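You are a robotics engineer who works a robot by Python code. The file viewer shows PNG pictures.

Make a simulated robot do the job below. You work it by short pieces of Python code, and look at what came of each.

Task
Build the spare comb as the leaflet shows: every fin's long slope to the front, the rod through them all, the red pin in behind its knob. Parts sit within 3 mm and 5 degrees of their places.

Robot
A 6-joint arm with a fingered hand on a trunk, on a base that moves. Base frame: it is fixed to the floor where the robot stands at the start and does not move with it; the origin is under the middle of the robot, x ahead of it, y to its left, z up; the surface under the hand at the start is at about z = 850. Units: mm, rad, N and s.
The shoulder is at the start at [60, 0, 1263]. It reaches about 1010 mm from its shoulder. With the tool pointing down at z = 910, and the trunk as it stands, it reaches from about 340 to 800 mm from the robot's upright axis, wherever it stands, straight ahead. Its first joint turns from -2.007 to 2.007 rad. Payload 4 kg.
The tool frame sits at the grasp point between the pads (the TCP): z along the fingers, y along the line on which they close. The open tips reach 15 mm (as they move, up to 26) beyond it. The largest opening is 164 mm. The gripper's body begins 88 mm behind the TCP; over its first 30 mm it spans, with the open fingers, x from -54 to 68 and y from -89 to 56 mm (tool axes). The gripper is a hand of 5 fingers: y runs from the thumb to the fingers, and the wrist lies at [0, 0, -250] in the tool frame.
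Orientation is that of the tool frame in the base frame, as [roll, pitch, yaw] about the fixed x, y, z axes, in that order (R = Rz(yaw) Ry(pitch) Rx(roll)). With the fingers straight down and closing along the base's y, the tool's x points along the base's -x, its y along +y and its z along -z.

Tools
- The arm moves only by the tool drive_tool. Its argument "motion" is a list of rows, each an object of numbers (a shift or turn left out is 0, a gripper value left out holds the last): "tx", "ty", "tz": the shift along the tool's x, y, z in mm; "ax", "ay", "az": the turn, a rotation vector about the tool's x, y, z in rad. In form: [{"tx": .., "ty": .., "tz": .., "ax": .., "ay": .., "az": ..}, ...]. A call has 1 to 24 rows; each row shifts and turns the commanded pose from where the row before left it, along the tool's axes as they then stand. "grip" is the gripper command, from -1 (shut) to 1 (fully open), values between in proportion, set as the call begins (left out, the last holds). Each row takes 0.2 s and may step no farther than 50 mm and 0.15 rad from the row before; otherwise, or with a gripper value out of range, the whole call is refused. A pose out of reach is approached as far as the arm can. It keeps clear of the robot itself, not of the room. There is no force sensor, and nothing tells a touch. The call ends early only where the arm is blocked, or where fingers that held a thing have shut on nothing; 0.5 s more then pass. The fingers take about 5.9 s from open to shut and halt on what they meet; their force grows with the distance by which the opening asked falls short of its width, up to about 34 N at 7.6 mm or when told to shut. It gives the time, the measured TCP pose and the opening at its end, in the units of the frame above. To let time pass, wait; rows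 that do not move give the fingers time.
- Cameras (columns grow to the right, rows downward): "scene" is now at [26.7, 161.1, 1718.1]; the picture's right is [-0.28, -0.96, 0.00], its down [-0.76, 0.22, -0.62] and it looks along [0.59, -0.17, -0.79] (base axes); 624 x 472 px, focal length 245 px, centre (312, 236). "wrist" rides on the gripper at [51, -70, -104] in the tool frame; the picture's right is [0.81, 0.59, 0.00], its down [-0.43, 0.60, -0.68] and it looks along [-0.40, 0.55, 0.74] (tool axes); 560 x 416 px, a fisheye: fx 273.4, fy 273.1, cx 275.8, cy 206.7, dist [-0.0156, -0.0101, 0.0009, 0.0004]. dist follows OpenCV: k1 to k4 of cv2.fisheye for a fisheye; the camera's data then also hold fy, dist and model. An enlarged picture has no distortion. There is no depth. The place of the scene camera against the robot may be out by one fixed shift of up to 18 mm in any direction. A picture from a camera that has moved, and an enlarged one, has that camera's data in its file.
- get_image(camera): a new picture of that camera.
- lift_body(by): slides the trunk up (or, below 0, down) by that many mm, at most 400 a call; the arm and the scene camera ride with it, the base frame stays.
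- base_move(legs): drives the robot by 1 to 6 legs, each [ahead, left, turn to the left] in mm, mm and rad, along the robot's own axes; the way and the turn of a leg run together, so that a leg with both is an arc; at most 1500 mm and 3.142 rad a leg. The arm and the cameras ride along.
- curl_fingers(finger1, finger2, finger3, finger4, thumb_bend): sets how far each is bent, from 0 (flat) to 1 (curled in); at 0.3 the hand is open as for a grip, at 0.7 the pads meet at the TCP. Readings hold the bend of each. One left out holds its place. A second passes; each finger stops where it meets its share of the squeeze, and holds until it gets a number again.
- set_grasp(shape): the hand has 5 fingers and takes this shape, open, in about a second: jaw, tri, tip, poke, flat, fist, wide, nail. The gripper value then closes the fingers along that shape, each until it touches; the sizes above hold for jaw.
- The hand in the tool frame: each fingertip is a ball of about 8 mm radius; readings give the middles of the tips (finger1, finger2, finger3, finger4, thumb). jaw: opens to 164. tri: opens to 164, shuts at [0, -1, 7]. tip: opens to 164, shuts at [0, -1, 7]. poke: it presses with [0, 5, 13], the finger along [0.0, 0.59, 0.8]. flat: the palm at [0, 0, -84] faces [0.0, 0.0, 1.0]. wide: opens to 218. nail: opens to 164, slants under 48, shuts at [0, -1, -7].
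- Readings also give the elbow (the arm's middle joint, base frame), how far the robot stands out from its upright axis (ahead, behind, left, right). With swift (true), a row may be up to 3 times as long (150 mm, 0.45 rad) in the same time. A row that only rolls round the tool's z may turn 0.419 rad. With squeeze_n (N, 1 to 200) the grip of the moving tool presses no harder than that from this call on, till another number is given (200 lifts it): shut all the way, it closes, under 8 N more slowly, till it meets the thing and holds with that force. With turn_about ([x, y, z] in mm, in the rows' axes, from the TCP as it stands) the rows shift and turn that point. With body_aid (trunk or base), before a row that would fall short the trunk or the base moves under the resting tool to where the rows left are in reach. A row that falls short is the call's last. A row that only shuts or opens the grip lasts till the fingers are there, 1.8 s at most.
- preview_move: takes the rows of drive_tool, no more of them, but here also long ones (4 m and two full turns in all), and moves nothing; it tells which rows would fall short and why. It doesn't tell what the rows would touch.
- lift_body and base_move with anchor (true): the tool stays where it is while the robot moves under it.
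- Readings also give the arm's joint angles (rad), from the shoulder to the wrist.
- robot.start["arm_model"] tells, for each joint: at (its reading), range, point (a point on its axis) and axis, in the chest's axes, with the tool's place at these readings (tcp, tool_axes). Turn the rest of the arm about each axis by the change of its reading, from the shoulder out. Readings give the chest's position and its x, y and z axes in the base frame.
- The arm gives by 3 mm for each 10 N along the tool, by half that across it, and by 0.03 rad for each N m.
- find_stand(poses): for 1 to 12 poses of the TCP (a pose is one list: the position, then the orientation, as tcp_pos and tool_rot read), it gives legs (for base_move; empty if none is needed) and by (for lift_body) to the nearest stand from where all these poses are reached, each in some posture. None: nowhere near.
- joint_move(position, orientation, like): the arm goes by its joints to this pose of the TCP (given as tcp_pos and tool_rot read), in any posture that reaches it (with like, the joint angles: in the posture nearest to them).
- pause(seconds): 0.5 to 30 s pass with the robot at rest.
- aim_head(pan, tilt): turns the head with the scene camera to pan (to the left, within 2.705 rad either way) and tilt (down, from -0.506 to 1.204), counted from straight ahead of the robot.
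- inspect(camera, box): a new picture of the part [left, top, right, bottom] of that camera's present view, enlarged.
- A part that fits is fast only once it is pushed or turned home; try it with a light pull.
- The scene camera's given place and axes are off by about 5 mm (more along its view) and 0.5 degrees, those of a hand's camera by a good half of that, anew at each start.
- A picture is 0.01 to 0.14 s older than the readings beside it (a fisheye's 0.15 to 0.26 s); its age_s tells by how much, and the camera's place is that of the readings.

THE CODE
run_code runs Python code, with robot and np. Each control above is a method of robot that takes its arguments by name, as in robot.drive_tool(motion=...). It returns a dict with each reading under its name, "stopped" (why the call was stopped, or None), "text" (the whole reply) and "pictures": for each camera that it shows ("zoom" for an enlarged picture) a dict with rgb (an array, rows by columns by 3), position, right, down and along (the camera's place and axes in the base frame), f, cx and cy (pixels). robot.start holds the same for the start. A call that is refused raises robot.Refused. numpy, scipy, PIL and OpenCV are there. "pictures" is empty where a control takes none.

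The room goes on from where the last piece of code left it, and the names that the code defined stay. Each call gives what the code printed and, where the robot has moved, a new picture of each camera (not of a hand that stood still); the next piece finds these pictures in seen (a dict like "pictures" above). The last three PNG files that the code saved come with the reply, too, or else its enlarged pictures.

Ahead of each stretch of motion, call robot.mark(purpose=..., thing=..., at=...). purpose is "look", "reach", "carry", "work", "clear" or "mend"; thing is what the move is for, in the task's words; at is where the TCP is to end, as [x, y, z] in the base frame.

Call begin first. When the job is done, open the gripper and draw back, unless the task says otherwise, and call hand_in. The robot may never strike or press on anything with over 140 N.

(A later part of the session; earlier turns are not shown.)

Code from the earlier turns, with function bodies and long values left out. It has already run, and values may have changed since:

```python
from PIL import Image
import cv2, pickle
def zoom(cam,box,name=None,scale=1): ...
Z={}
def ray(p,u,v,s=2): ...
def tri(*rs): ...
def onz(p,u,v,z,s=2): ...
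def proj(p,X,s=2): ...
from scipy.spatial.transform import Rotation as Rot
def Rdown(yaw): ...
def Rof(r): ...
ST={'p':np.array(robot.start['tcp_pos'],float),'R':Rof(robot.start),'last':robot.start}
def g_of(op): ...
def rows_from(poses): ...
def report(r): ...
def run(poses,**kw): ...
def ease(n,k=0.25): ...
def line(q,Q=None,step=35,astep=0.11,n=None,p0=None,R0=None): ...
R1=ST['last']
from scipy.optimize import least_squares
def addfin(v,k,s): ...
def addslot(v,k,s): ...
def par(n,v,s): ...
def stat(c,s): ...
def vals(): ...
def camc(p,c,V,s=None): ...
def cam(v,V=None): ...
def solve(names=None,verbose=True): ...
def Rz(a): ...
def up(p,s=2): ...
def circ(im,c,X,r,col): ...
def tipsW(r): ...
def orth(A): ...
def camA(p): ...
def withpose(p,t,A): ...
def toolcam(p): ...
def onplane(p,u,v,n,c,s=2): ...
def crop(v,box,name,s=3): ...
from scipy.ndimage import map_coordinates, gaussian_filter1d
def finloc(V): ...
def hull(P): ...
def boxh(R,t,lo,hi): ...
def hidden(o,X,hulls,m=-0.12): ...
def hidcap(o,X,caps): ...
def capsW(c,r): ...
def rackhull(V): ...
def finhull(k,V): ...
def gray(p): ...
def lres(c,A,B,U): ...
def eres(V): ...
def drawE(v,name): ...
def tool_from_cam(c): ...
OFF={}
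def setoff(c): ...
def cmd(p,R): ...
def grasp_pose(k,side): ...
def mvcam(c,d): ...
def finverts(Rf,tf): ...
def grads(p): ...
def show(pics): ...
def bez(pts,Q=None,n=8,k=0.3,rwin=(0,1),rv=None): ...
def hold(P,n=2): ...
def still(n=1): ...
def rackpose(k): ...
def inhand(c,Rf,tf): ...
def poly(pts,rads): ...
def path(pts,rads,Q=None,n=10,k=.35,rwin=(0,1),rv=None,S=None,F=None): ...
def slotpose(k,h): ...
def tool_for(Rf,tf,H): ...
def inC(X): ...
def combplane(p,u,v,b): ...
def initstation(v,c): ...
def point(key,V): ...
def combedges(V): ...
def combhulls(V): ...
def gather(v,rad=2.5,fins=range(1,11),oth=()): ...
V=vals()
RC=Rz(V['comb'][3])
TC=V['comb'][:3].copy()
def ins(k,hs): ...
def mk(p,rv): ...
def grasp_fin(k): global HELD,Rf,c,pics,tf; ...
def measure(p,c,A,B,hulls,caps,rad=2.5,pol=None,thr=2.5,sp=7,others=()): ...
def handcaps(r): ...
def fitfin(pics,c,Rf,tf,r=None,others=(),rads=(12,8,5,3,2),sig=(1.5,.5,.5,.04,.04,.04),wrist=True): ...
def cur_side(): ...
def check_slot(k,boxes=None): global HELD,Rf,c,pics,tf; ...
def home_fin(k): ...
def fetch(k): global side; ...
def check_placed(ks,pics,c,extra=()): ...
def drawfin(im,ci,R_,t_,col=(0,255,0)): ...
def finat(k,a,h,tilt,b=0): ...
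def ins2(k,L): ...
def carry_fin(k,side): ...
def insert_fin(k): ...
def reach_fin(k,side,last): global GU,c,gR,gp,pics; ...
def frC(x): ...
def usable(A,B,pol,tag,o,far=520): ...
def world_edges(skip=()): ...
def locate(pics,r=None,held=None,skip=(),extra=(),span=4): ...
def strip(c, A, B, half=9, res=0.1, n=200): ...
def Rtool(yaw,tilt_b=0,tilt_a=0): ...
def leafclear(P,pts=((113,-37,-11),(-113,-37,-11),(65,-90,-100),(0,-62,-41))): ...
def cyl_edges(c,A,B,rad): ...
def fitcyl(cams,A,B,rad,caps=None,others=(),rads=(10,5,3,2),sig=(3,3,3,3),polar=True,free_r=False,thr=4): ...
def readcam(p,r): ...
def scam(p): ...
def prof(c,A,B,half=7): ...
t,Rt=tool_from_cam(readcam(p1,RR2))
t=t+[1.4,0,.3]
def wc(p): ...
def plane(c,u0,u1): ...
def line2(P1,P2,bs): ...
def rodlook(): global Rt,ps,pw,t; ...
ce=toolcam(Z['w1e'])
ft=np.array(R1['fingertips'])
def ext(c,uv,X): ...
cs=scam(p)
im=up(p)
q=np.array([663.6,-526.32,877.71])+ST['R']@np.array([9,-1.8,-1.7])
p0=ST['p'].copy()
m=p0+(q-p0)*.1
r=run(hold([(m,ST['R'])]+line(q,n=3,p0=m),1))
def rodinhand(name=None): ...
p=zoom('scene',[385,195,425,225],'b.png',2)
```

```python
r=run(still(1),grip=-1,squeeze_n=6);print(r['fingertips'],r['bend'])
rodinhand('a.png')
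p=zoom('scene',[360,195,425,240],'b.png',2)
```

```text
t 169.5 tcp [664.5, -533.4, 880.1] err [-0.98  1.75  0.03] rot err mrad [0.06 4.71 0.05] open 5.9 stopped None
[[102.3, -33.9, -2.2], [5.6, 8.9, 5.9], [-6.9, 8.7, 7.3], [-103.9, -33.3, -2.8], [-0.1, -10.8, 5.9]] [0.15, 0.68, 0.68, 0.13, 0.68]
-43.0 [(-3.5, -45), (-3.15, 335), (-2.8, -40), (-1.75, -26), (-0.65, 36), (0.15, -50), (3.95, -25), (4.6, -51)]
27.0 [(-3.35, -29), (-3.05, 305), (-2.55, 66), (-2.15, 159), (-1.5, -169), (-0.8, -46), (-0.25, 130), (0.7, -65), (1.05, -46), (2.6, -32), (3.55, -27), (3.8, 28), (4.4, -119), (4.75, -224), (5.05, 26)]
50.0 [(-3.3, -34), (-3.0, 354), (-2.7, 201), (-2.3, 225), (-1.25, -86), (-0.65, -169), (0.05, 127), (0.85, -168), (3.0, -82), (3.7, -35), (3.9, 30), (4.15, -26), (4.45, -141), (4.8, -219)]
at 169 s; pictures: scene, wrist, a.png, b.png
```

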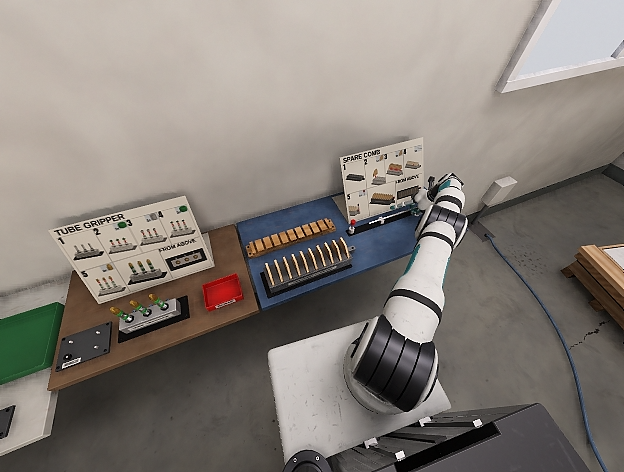

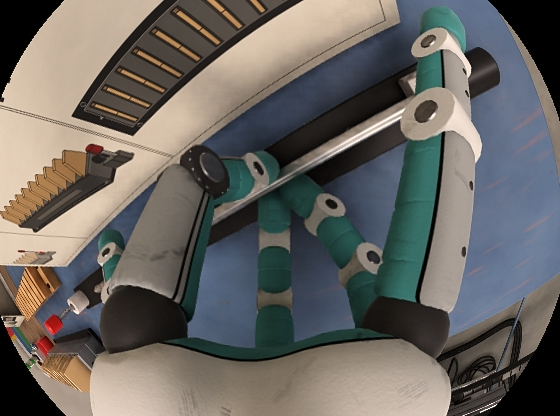

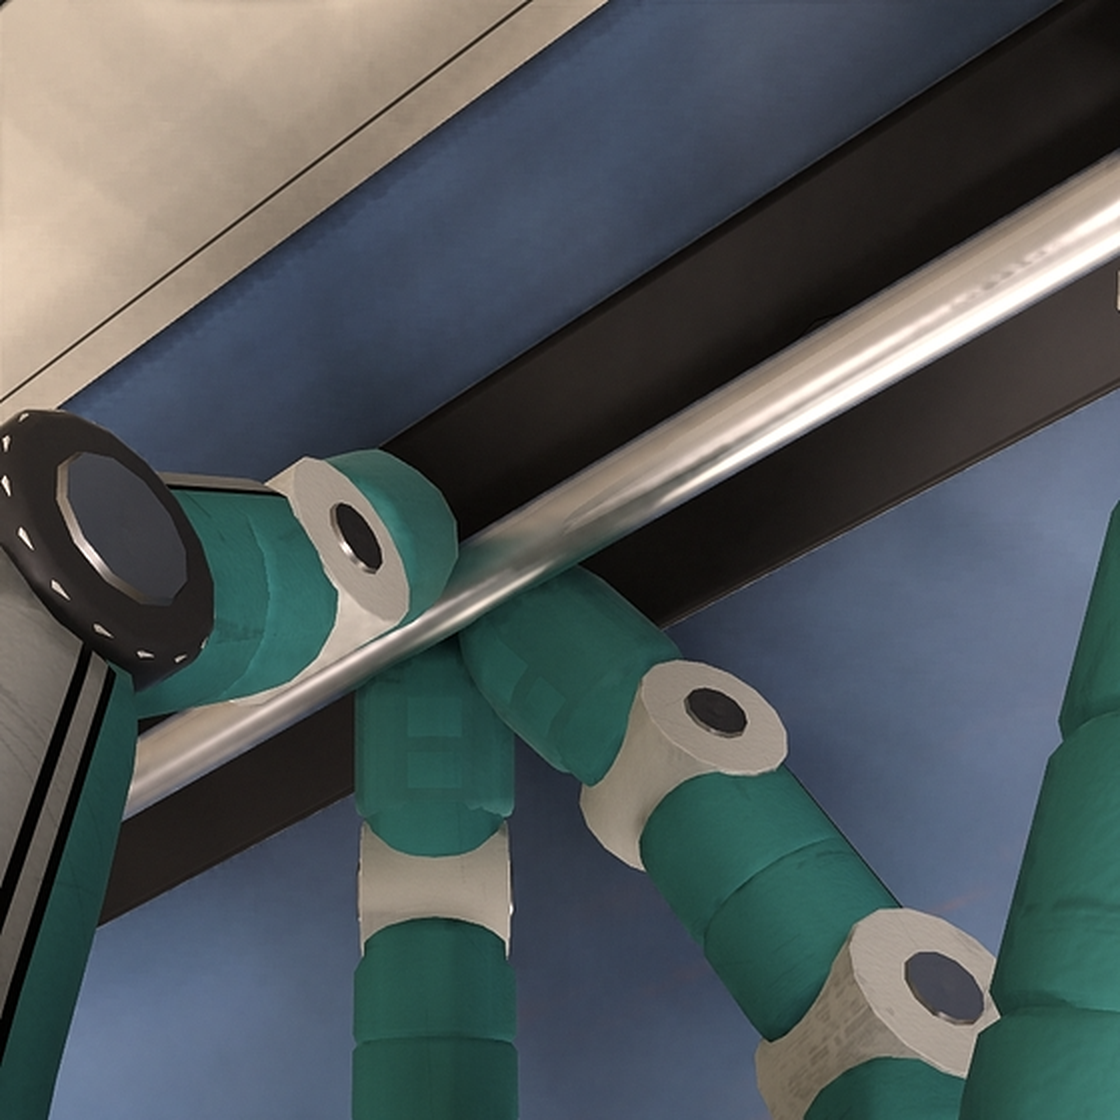

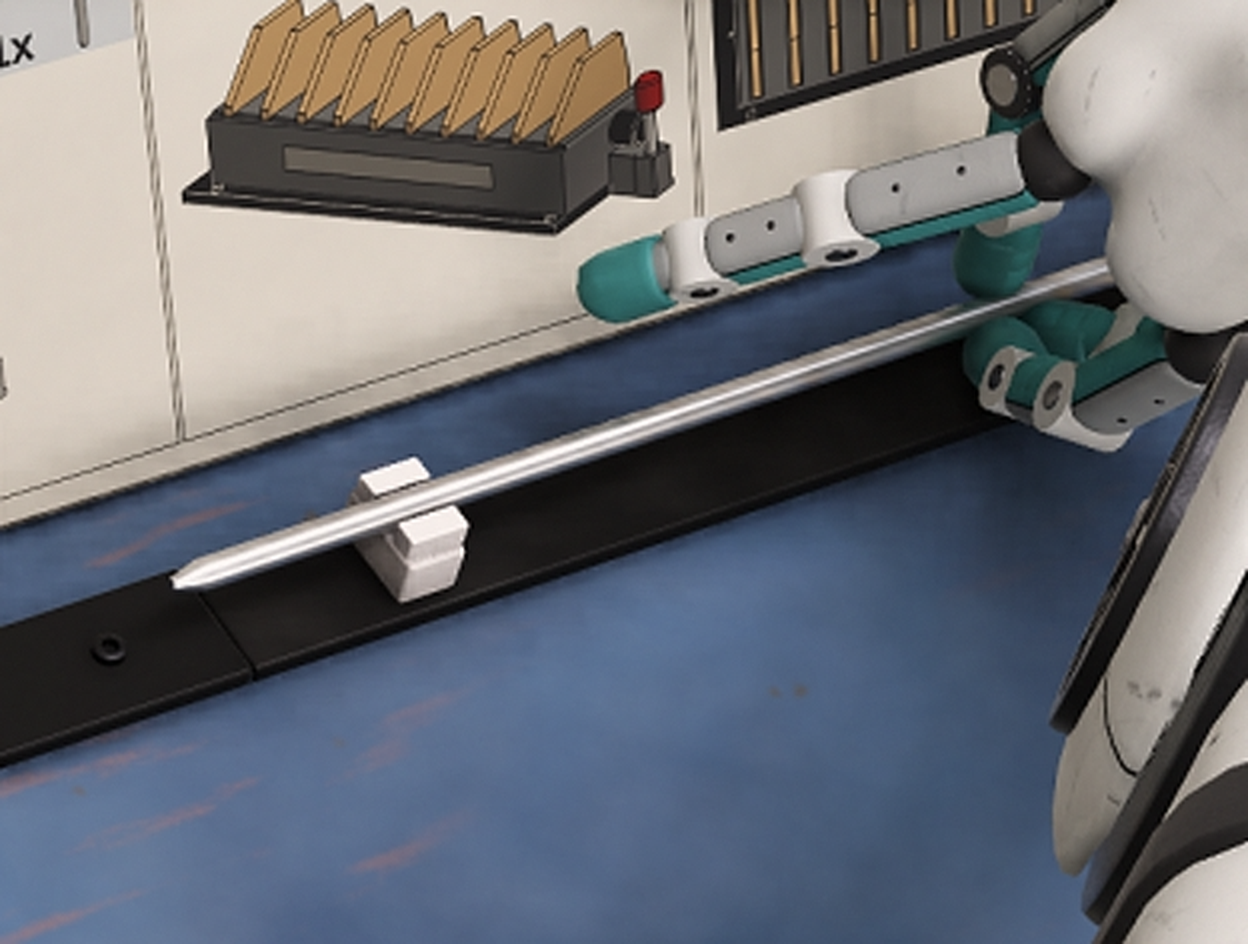

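```python
robot.mark(purpose='carry',thing='rod',at=frC([12,-335-238,-6]).tolist())
p0=ST['p'].copy()
r=run(hold([(p0+[0,0,h],ST['R']) for h in (2,5,8)],1));print(r['fingertips'],r['bend'])
rodinhand('a.png')
p=zoom('scene',[360,195,425,240],'b.png',2)
```

```text
t 170.6 tcp [665.6, -535.7, 888.2] err [ 0.12 -0.55  0.13] rot err mrad [-0.6   1.62 -1.93] open 5.1 stopped None
[[94.9, -30.9, 2.6], [5.6, 8.9, 5.9], [-6.9, 8.7, 7.3], [-90.7, -29.9, 3.7], [-0.1, -10.8, 5.9]] [0.2, 0.68, 0.68, 0.25, 0.68]
-43.0 [(-2.65, -32), (-2.3, 267), (-1.95, -42), (0.2, 51), (0.95, -71), (5.5, -30)]
27.0 [(-3.1, -25), (-2.8, 302), (-2.35, 83), (-1.9, 153), (-1.3, -169), (-0.6, -74), (0.25, 171), (1.1, -95), (2.4, -30), (4.45, -64), (4.9, -254)]
50.0 [(-3.2, -29), (-2.95, 342), (-2.5, 222), (-2.2, 167), (-1.25, -103), (-0.65, -133), (0.05, 73), (0.85, -106), (2.65, -61), (3.5, -29), (3.75, 32), (4.25, -98), (4.7, -227)]
at 171 s; pictures: scene, wrist, a.png, b.png
```

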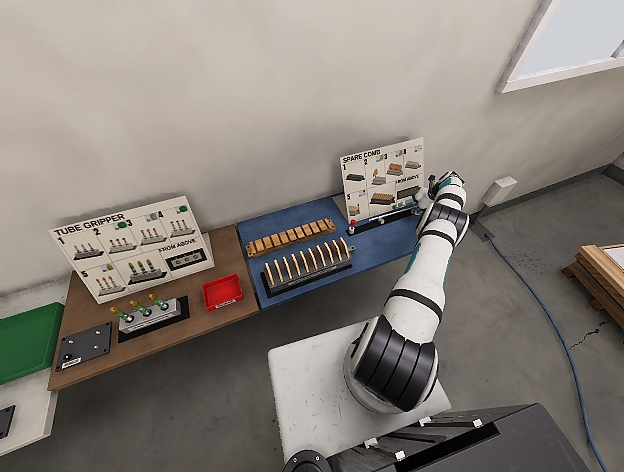

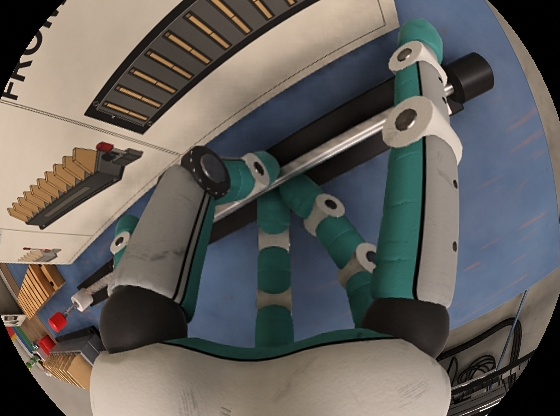

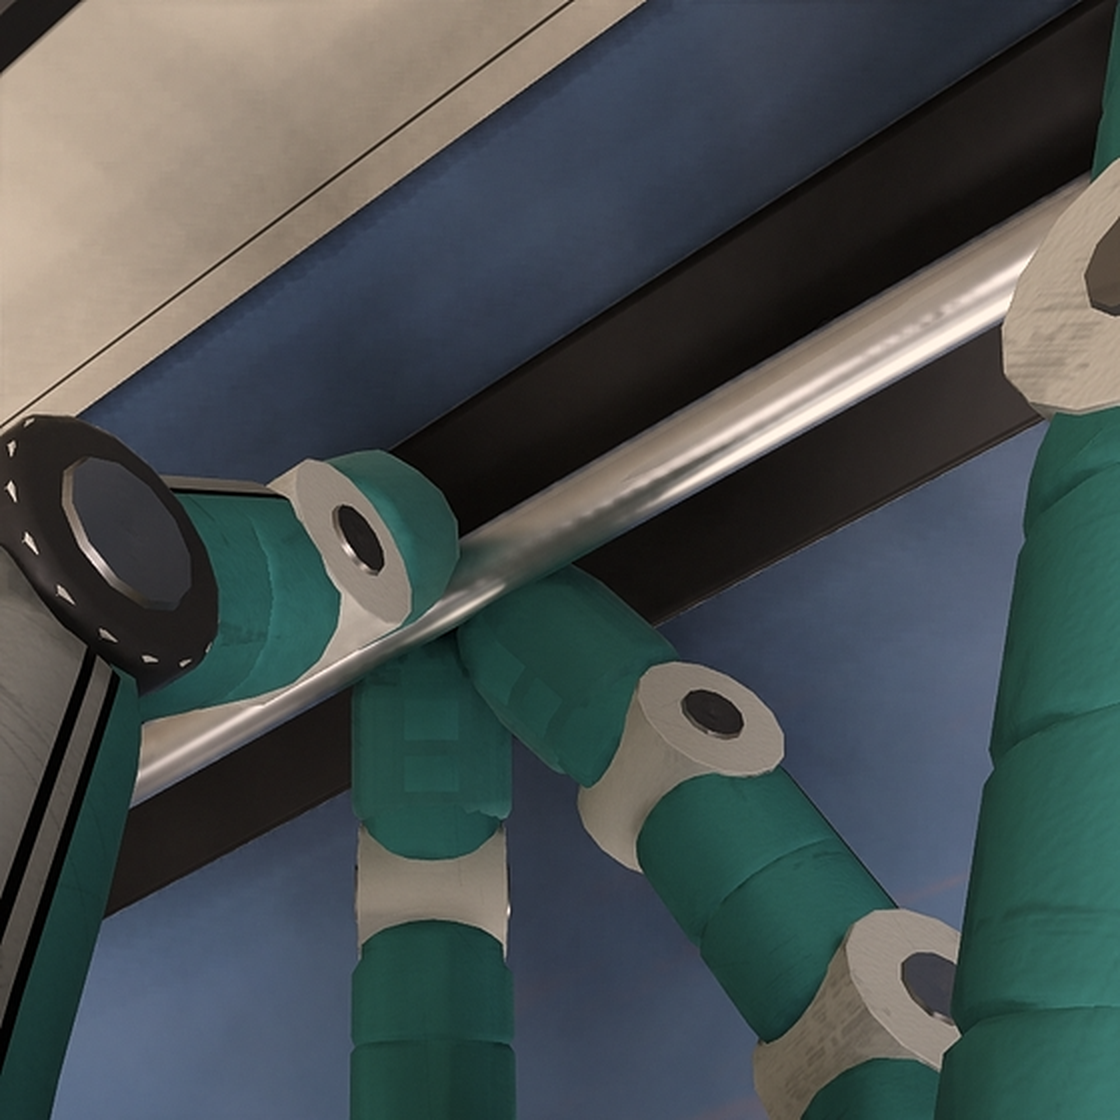

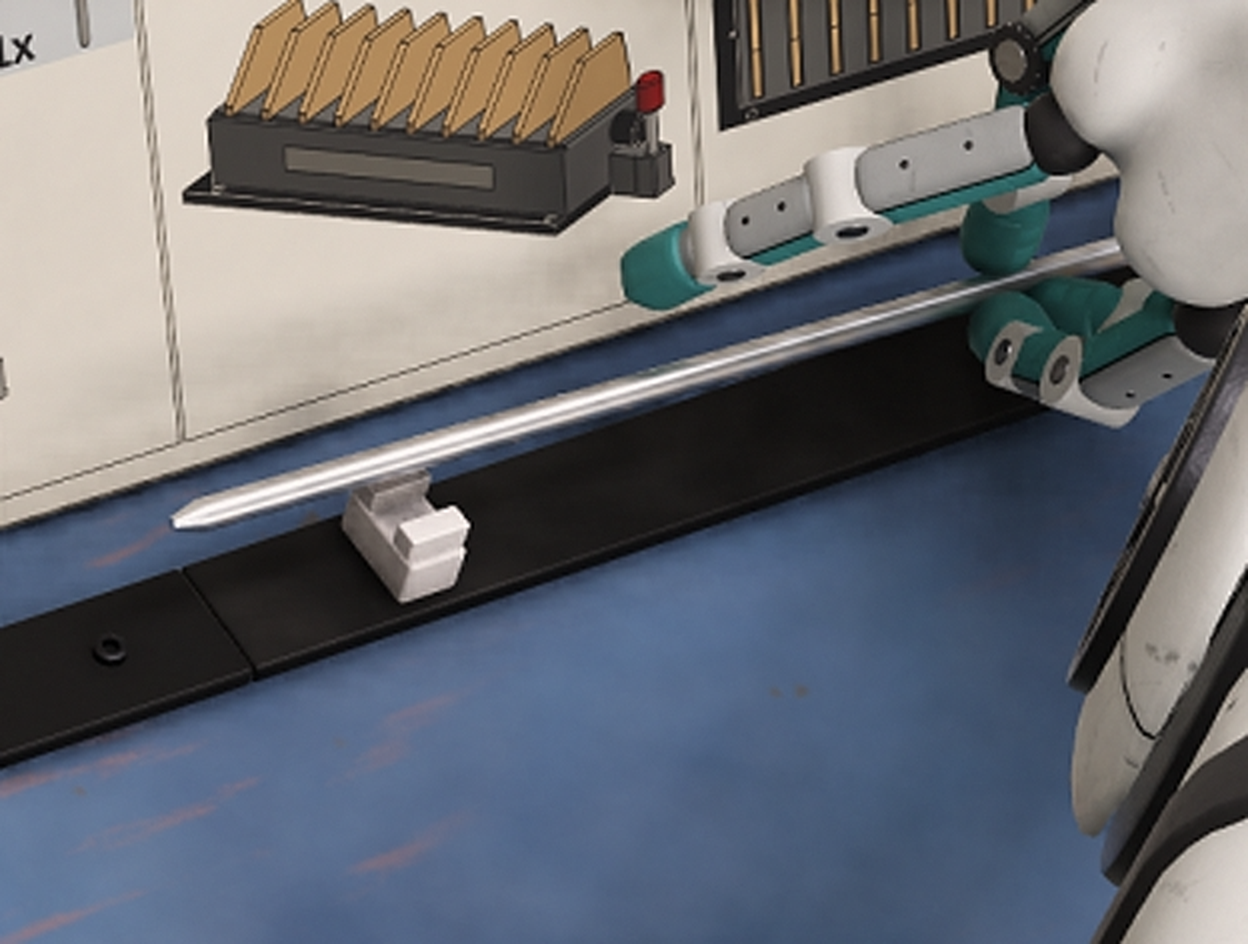

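```python
from scipy.signal import find_peaks
def rodoff(c,A,B,half=12,wd=7.9):
    S,w,N=strip(c,A,B,half,.05,40);m=S.mean(1)
    mmpx=np.linalg.norm((np.array(A)+B)/2-c['position'])/c['f']
    g=np.linalg.norm(gaussian_filter1d(np.log(m+25),max(1.5,.5*mmpx/.05),axis=0,order=1),axis=1);best=(0,0,0)
    for k in range(int((wd-.55)/.05),int((wd+.55)/.05)):
        s=np.sqrt(g[:-k]*g[k:]);j=np.argmax(s)
        if s[j]>best[0]: best=(s[j],w[j]+k*.025,k*.05)
    return (np.array(A)+B)/2+N*best[1],N,best
def fitrod(segs,A,B,it=(12,7,5.5)):
    A,B=np.array(A,float),np.array(B,float)
    for half in it:
        d=(B-A)/np.linalg.norm(B-A);L=np.linalg.norm(B-A);e1=np.cross(d,[0,0,1.]);e1/=np.linalg.norm(e1);e2=np.cross(d,e1);M=[];y=[]
        for c,s0,s1 in segs:
            X,N,b=rodoff(c,A+d*s0,A+d*s1,half);u=(s0+s1)/2/L;M.append([N@e1*(1-u),N@e2*(1-u),N@e1*u,N@e2*u]);y.append(b[1])
        M=np.array(M);y=np.array(y);s=least_squares(lambda x:np.r_[M@x-y,x*.01],np.zeros(4),loss='soft_l1',f_scale=.15);x=s.x
        A,B=A+x[0]*e1+x[1]*e2,B+x[2]*e1+x[3]*e2
    print('res',s.fun[:-4]);return A,B
RODH=[np.array([-238,-9.8,-1.8]),np.array([0,-1.3,8.8])]
def boxfor(cam_,X,m=8):
    p=seen[cam_];U=proj(camc(p,'scene',V,0),X,1);return [float(U[:,0].min()-m),float(U[:,1].min()-m),float(U[:,0].max()+m),float(U[:,1].max()+m)]
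def rodpose(name=True):
    global t,Rt,pw,ps,RODH
    r=ST['last'];pw=zoom('wrist',[195,80,395,280]);t,Rt=tool_from_cam(readcam(pw,r));t=t+[1.4,0,.3];pw=wc(pw)
    A,B=t+Rt@RODH[0],t+Rt@RODH[1];ps=scam(zoom('scene',boxfor('scene',[A,B])))
    A,B=fitrod([(ps,s,s+15) for s in range(10,190,22)]+[(pw,238+a,238+b) for a,b in [(-50,-40),(20,30),(32,42),(44,54)]],A,B)
    RODH=[Rt.T@(A-t),Rt.T@(B-t)];print('rod in tool',RODH,'comb axes',inC(A),inC(B));return A,B
rodpose()
r=run(hold(line(ST['p']+[0,0,14],n=3),1))
A,B=rodpose();im=up(ps);U=proj(ps,[A,B]).astype(int);cv2.line(im,tuple(U[0]),tuple(U[1]),(255,0,0));Image.fromarray(im).save('a.png')
```

```text
res [ 1.53  0.02 -0.49 -0.58 -1.22  1.92  1.11  0.2  -0.88 -0.02  0.05  0.1  -0.15]
rod in tool [array([-237.16,  -15.36,  -10.69]), array([-0.47,  3.16, 16.62])] comb axes [ 112.89 -495.12   -0.7 ] [ 107.24 -731.96  -32.06]
t 171.6 tcp [664.9, -535.4, 903.5] err [-0.58 -0.25  1.43] rot err mrad [-0.6   1.62 -1.93] open 4.9 stopped None
res [ 0.24  0.12 -0.05 -0.11 -0.18 -0.27 -0.27  0.62  0.47 -0.02  0.06  0.01 -0.05]
rod in tool [array([-238.79,   -6.01,   -1.1 ]), array([ 1.11, -3.59,  6.12])] comb axes [ 108.08 -494.14    1.13] [ 108.43 -734.08   -5.19]
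at 172 s; pictures: scene, wrist, a.png
```

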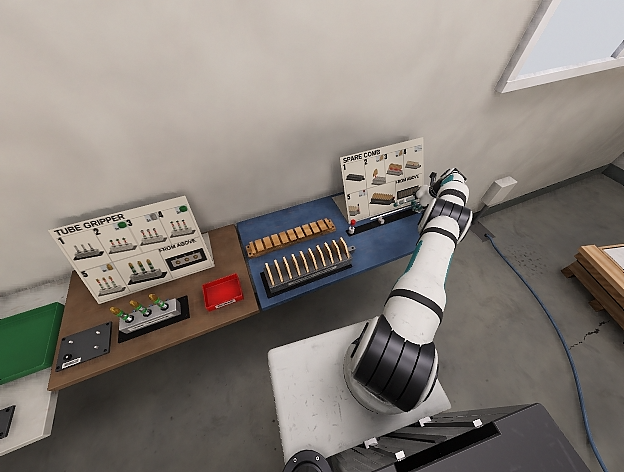

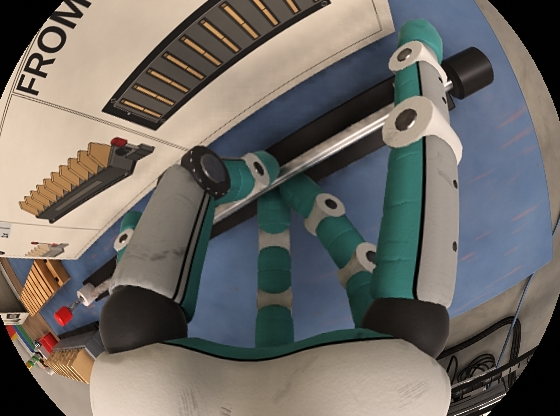

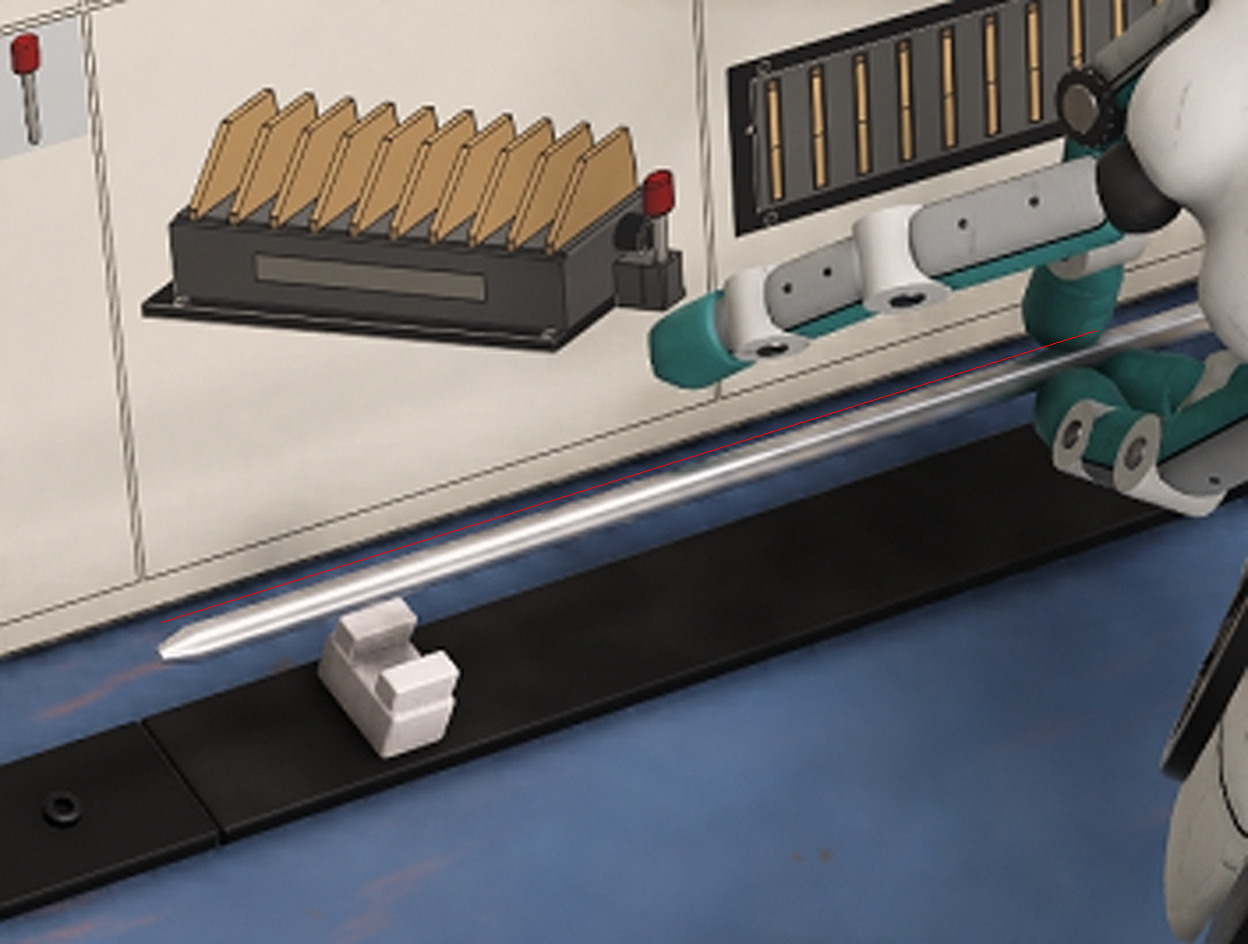

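```python
n=np.cross(A-pw['position'],B-pw['position']);n/=np.linalg.norm(n);P1=(n,n@A);P2=plane(ps,(160,654),(1100,352))
for X in line2(P1,P2,[-494,-732]): print(X,Rt.T@(frC(X)-t))
rodinhand()
p=zoom('wrist',[60,255,130,325],'a.png',2);Z['tipview']=p
```

```text
[ 107.12 -494.     -8.11] [-238.98   -1.22    6.86]
[ 107.69 -732.    -12.24] [-1.    0.07 12.18]
-43.0 [(-3.35, -33), (-3.0, 305), (-2.65, -59), (-0.4, 50), (0.35, -79), (4.95, -59)]
27.0 [(-2.45, -25), (-2.15, 317), (-1.85, -25), (-1.65, 63), (-1.2, 177), (-0.6, -159), (0.05, -64), (0.7, 147), (1.7, -96), (3.25, -34), (5.6, -364), (5.9, 44)]
50.0 [(-2.15, -26), (-1.85, 344), (-1.4, 229), (-1.1, 165), (-0.15, -92), (0.45, -136), (1.15, 96), (1.9, -128), (3.8, -35), (4.15, -58), (5.35, -50), (5.8, -314), (6.1, 30)]
at 172 s; pictures: a.png
```

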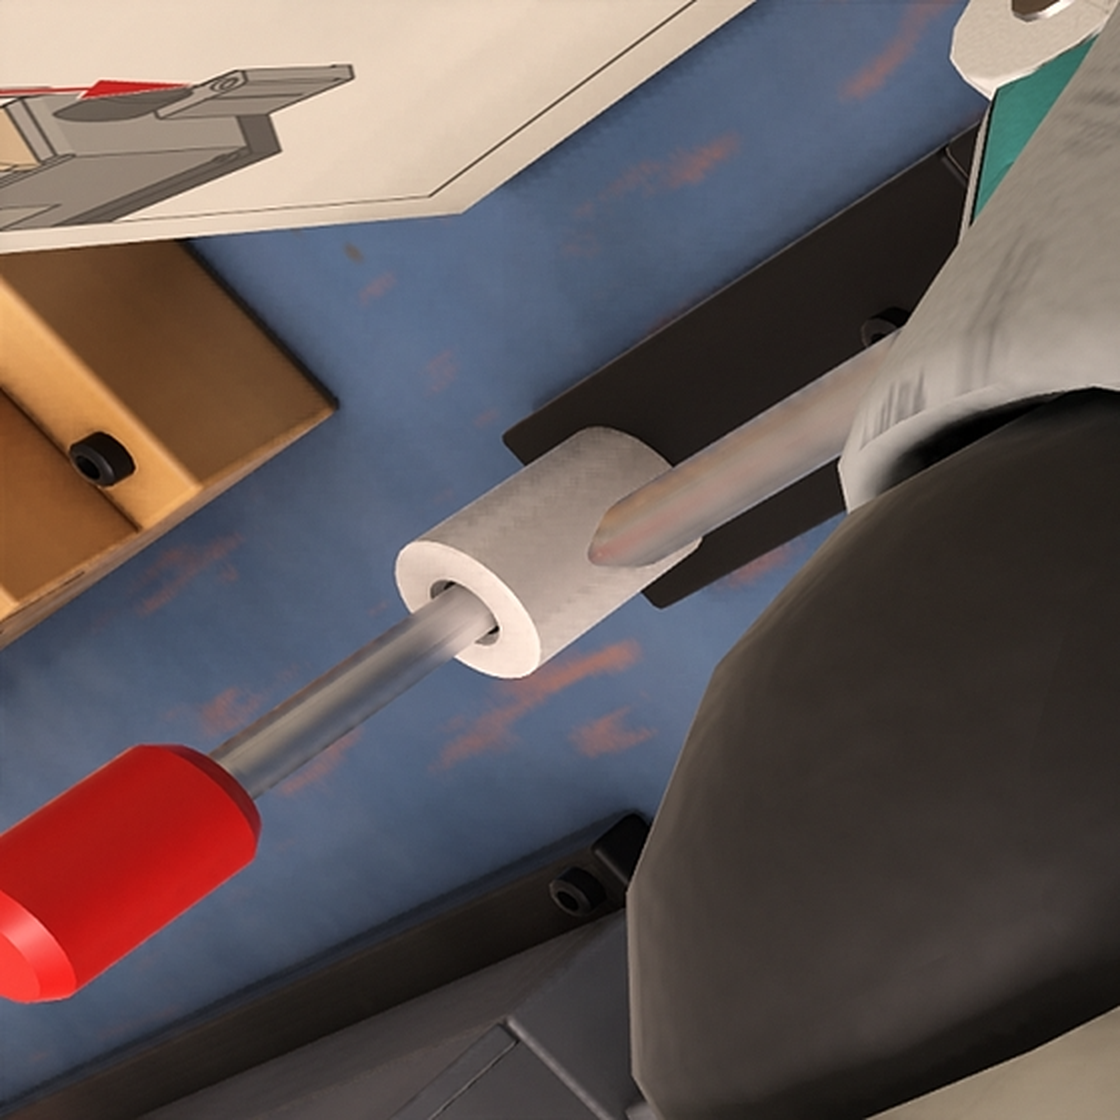

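```python
def rodw():
    p=zoom('wrist',[195,80,395,280]);ct=toolcam(p);xs=[];ys=[];ws=[]
    for x0,x1 in [(-50,-40),(20,30),(32,42),(44,54)]:
        X,N,b=rodoff(ct,np.array([x0,-1.2,8.8]),np.array([x1,-1.2,8.8]),7);xs.append((x0+x1)/2);ys.append(b[1]+.95);ws.append(b[2])
    f=np.polyfit(xs,ys,1);print('offset at pinch',round(f[1],2),'slope',round(f[0],4),np.round(ys,2),np.round(ws,2));return f
rodw()
for i in range(2):
    r=robot.pause(seconds=0.5);ST['last']=r;print(r['time'],r['opening']);rodw()
Image.fromarray(np.zeros((8,8,3),np.uint8)).save('a.png')
```

```text
offset at pinch 1.44 slope 0.0115 [0.92 1.72 1.87 2.  ] [7.95 7.85 7.85 7.8 ]
172.1 4.9
offset at pinch 1.46 slope 0.0152 [0.77 1.82 2.02 2.2 ] [8.05 7.85 7.85 7.8 ]
172.6 4.9
offset at pinch 1.45 slope 0.0184 [0.62 1.92 2.12 2.35] [8.05 7.85 7.85 7.8 ]
at 173 s; pictures: scene, wrist, a.png
```

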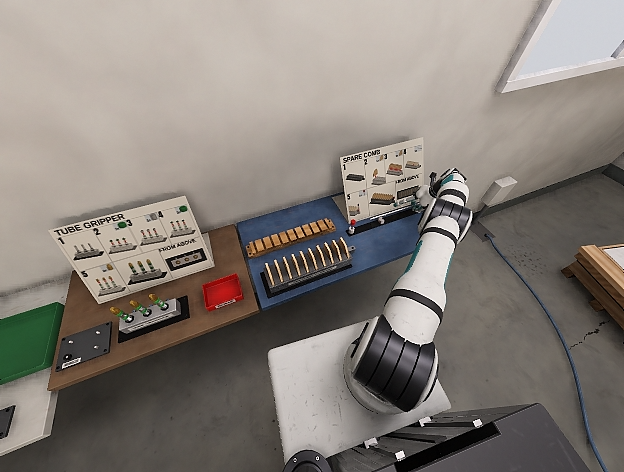

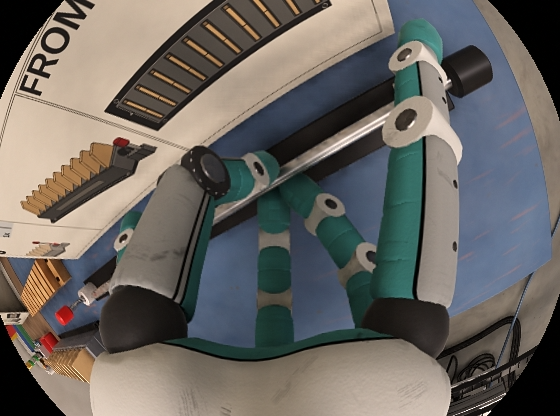

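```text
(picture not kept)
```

```python
HOLE=np.array([12.0,-323.2,-12.9])
def rod_tool(tipC,RH,dirC=(0,1,0),tilt=0):
    Q=Rtool(90,tilt);d=RH[0]-RH[1];d=Q@d/np.linalg.norm(d);e=RC@np.array(dirC,float);e/=np.linalg.norm(e)
    v=np.cross(d,e);Q=Rot.from_rotvec(v/np.linalg.norm(v)*np.arcsin(np.linalg.norm(v))).as_matrix()@Q
    return frC(tipC)-Q@RH[0],Q
OFF.update(mk([-.3,.2,1.2],[0,2,-1]))
RODH=[np.array([-238,-2.3,-8.]),np.array([0,-1.3,9.5])]
tp,tR=rod_tool([12,-362,-11],RODH);q,Q=cmd(tp,tR);print(inC(tp))
p0=ST['p'].copy();m=p0+RC@np.array([-85,35,14])
P=hold(bez([m,q],Q,n=14,k=.4,rwin=(0.05,.95)),1)
for q_,Q_ in P[:-1:2]: print(inC(q_+Q_@RODH[0]),inC(q_+Q_@np.array([125,-1,19])))
t_=robot.preview_move(motion=rows_from(P))['text'];assert t_.startswith('every'),t_
r=run(P);print(r['joint angles'])
f=rodw();HIST=[(r['time'],f)]
pt_=zoom('wrist',[50,265,130,345],'a.png',2)
ps=scam(zoom('scene',[328,222,400,276],'b.png',2))
```

```text
[  10.7  -599.95   -1.53]
[  96.31 -492.74    5.03] [ 106.57 -855.88  -17.93]
[  81.31 -485.01    6.03] [  90.36 -848.28  -15.19]
[  58.09 -468.07    5.8 ] [  64.68 -831.61  -11.31]
[  36.19 -442.39    3.26] [  40.35 -806.17   -8.86]
[  21.42 -411.74   -1.87] [  23.66 -775.68   -8.76]
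[  14.37 -383.32   -7.99] [  15.37 -747.32  -10.27]
[  12.32 -366.27  -11.67] [  12.91 -730.27  -11.89]
t 175.6 tcp [561.0, -413.7, 903.8] err [-0.15 -0.03  1.99] rot err mrad [ 1.82 -1.55  4.94] open 4.7 stopped None
[0.672, 1.018, 0.0, 1.342, -0.072, 0.726, 2.4]
offset at pinch 1.51 slope 0.0582 [-1.18  3.2   3.75  4.12] [7.35 7.6  7.7  7.35]
at 176 s; pictures: scene, wrist, a.png, b.png
```

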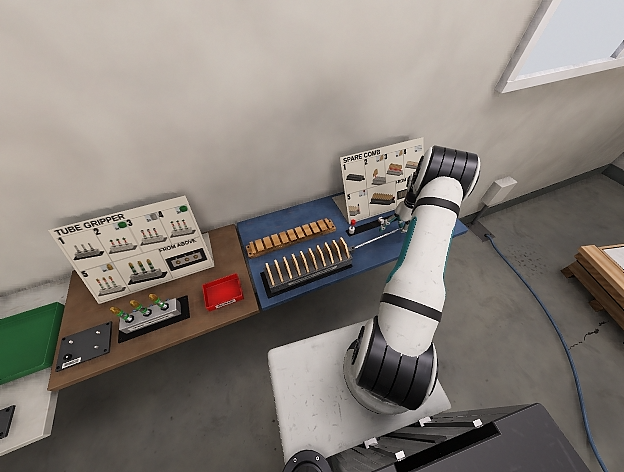

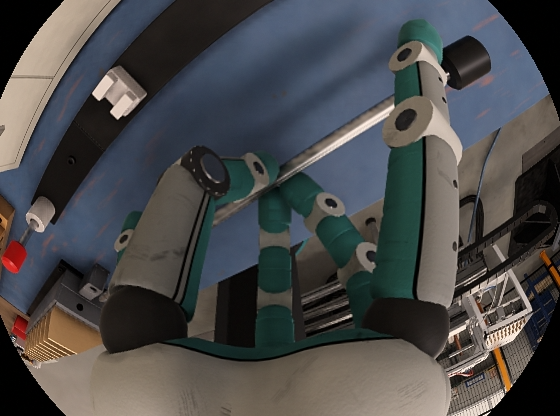

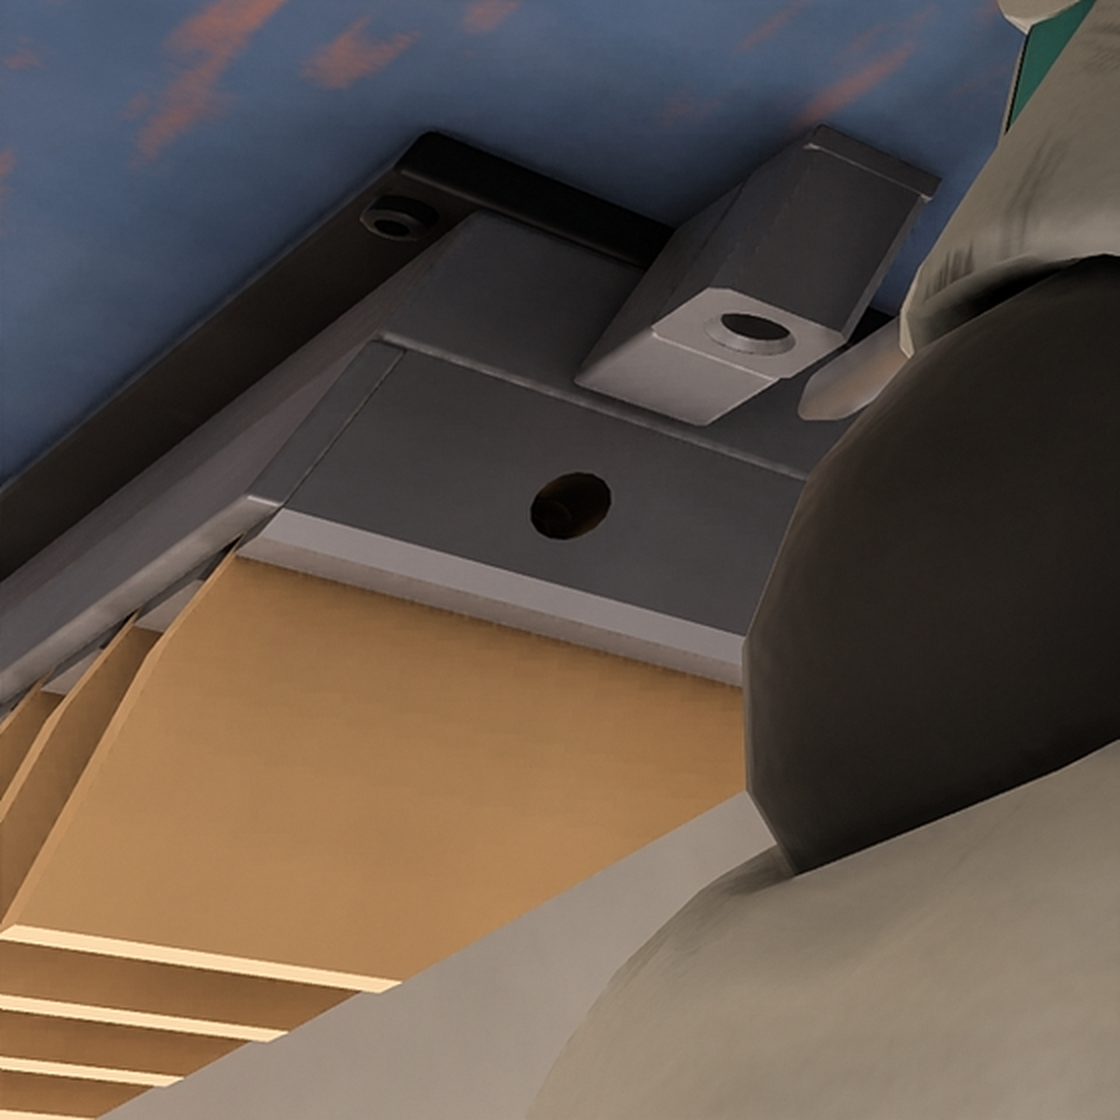

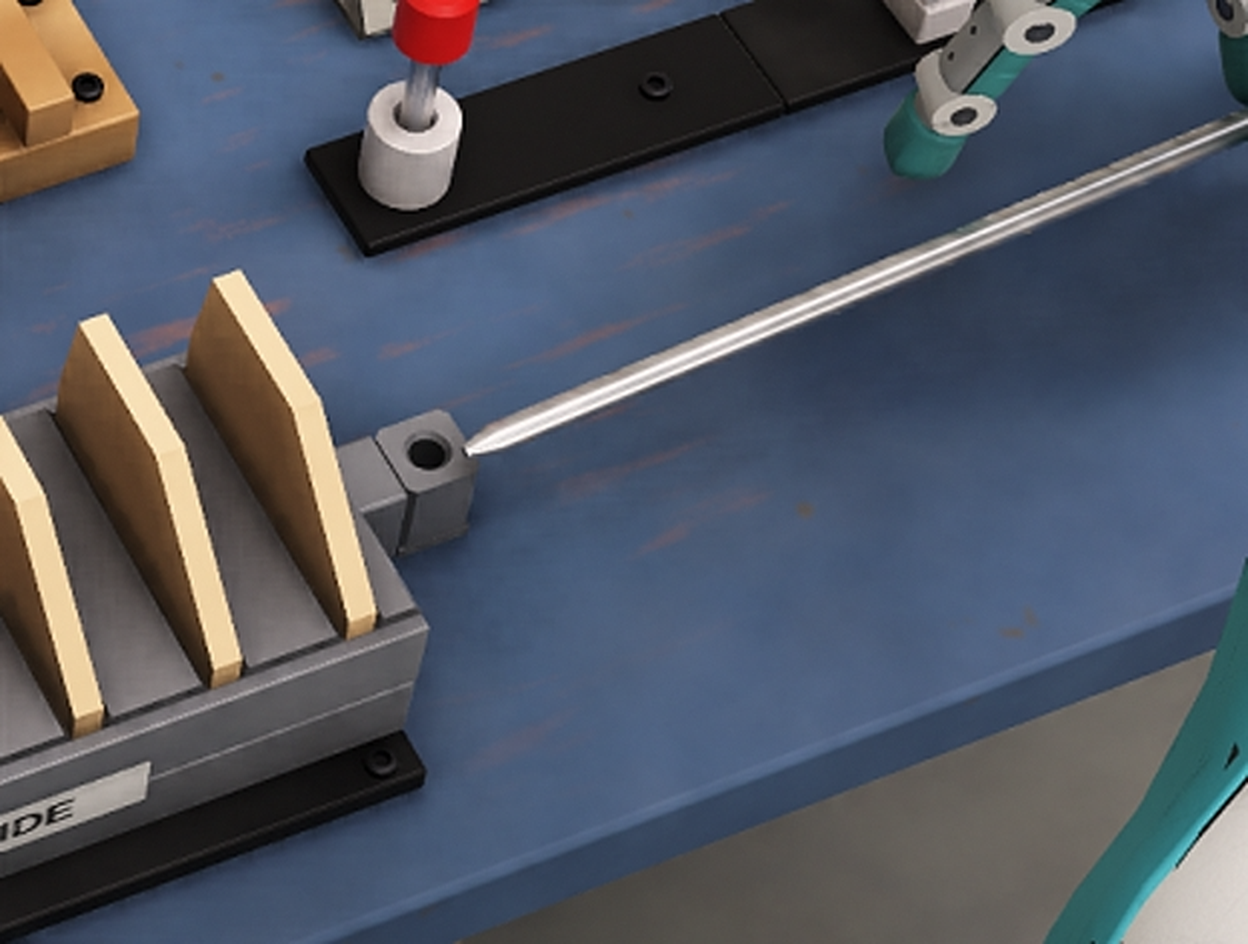

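```python
PH=np.array([12.0,-357.03,-28.17])
def regcam(c,pairs):
    def f(d): 
        q=mvcam(c,d);return np.r_[np.concatenate([(proj(q,frC(X))-uv)/1.5 for X,uv in pairs]),d/np.array([1.2,1.2,1.2,.003,.003,.003])]
    s=least_squares(f,np.zeros(6),x_scale=[1,1,1,.003,.003,.003]);print('reg',s.x[:3],s.x[3:]*1000,'res',s.fun[:-6]*1.5);return mvcam(c,s.x)
def rodnow(wpairs,spairs,wtip,stip,sfar):
    global t,Rt,cw,cs,RODH
    r=ST['last'];t,Rt=tool_from_cam(readcam(pt_,r));t=t+[1.4,0,.3]
    cw=regcam(wc(pt_),wpairs);cs=regcam(ps,spairs);setoff(cw);t,Rt=tool_from_cam(cw)
    X,e=tri(ray(cw,*wtip),ray(cs,*stip));print('tip',inC(X),e[0],'in tool',Rt.T@(X-t))
    Bw=t+Rt@np.array([0,-1.3,9.6]);n=np.cross(ray(cw,*wtip)[1],Bw-cw['position']);n/=np.linalg.norm(n)
    Y=line2((n,n@Bw),plane(cs,stip,sfar),[inC(X)[1],inC(Bw)[1]]);print('line',Y,'pinch from hand',inC(Bw),'in tool',Rt.T@(frC(Y[1])-t))
    RODH=[Rt.T@(frC(Y[0])-t),Rt.T@((frC(Y[1])+Bw)/2-t)]
rodnow([(PH,(750,333)),(HOLE,(570,506))],[(PH,(427,452))],(808,412),(468,452),(1200,143))
```

```text
reg [ 0.09 -0.15  0.04] [ 0.29 -0.03 -0.03] res [ 0.11 -0.42 -0.09  0.4 ]
reg [ 0.   -0.03  0.01] [-0.18 -0.07 -0.09] res [ 0.01 -0.01]
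tool seen [ 561.88 -413.87  904.18] off [ 0.73 -0.2   2.37] rot off mrad [ 2.08 -0.73  5.74]
tip [   1.67 -361.76  -18.17] [0.7 0.4 0.3] in tool [-239.46    7.45    0.66]
line [array([   1.85, -361.76,  -16.8 ]), array([  12.9 , -601.14,  -10.13])] pinch from hand [  13.01 -601.14   -9.93] in tool [-0.02 -1.18  9.8 ]
at 176 s; pictures: none, as the robot has not moved
```

```python
RODH[0]=np.array([-239.5,7.3,0.])
q,Q=cmd(*rod_tool([12,-336,-12.9],RODH))
r=run(hold(line(q,Q,n=5),2))
f=rodw();HIST.append((r['time'],f))
pt_=zoom('wrist',[65,270,120,325],'a.png',2)
ps=scam(zoom('scene',[332,226,392,271],'b.png',2))
```

```text
t 177.3 tcp [555.5, -386.7, 901.6] err [-1.99  2.17  2.64] rot err mrad [-0.48 -0.78  1.25] open 4.6 stopped None
offset at pinch 1.55 slope 0.0535 [-0.93  3.1   3.62  3.92] [7.35 7.6  7.65 7.35]
at 177 s; pictures: scene, wrist, a.png, b.png
```

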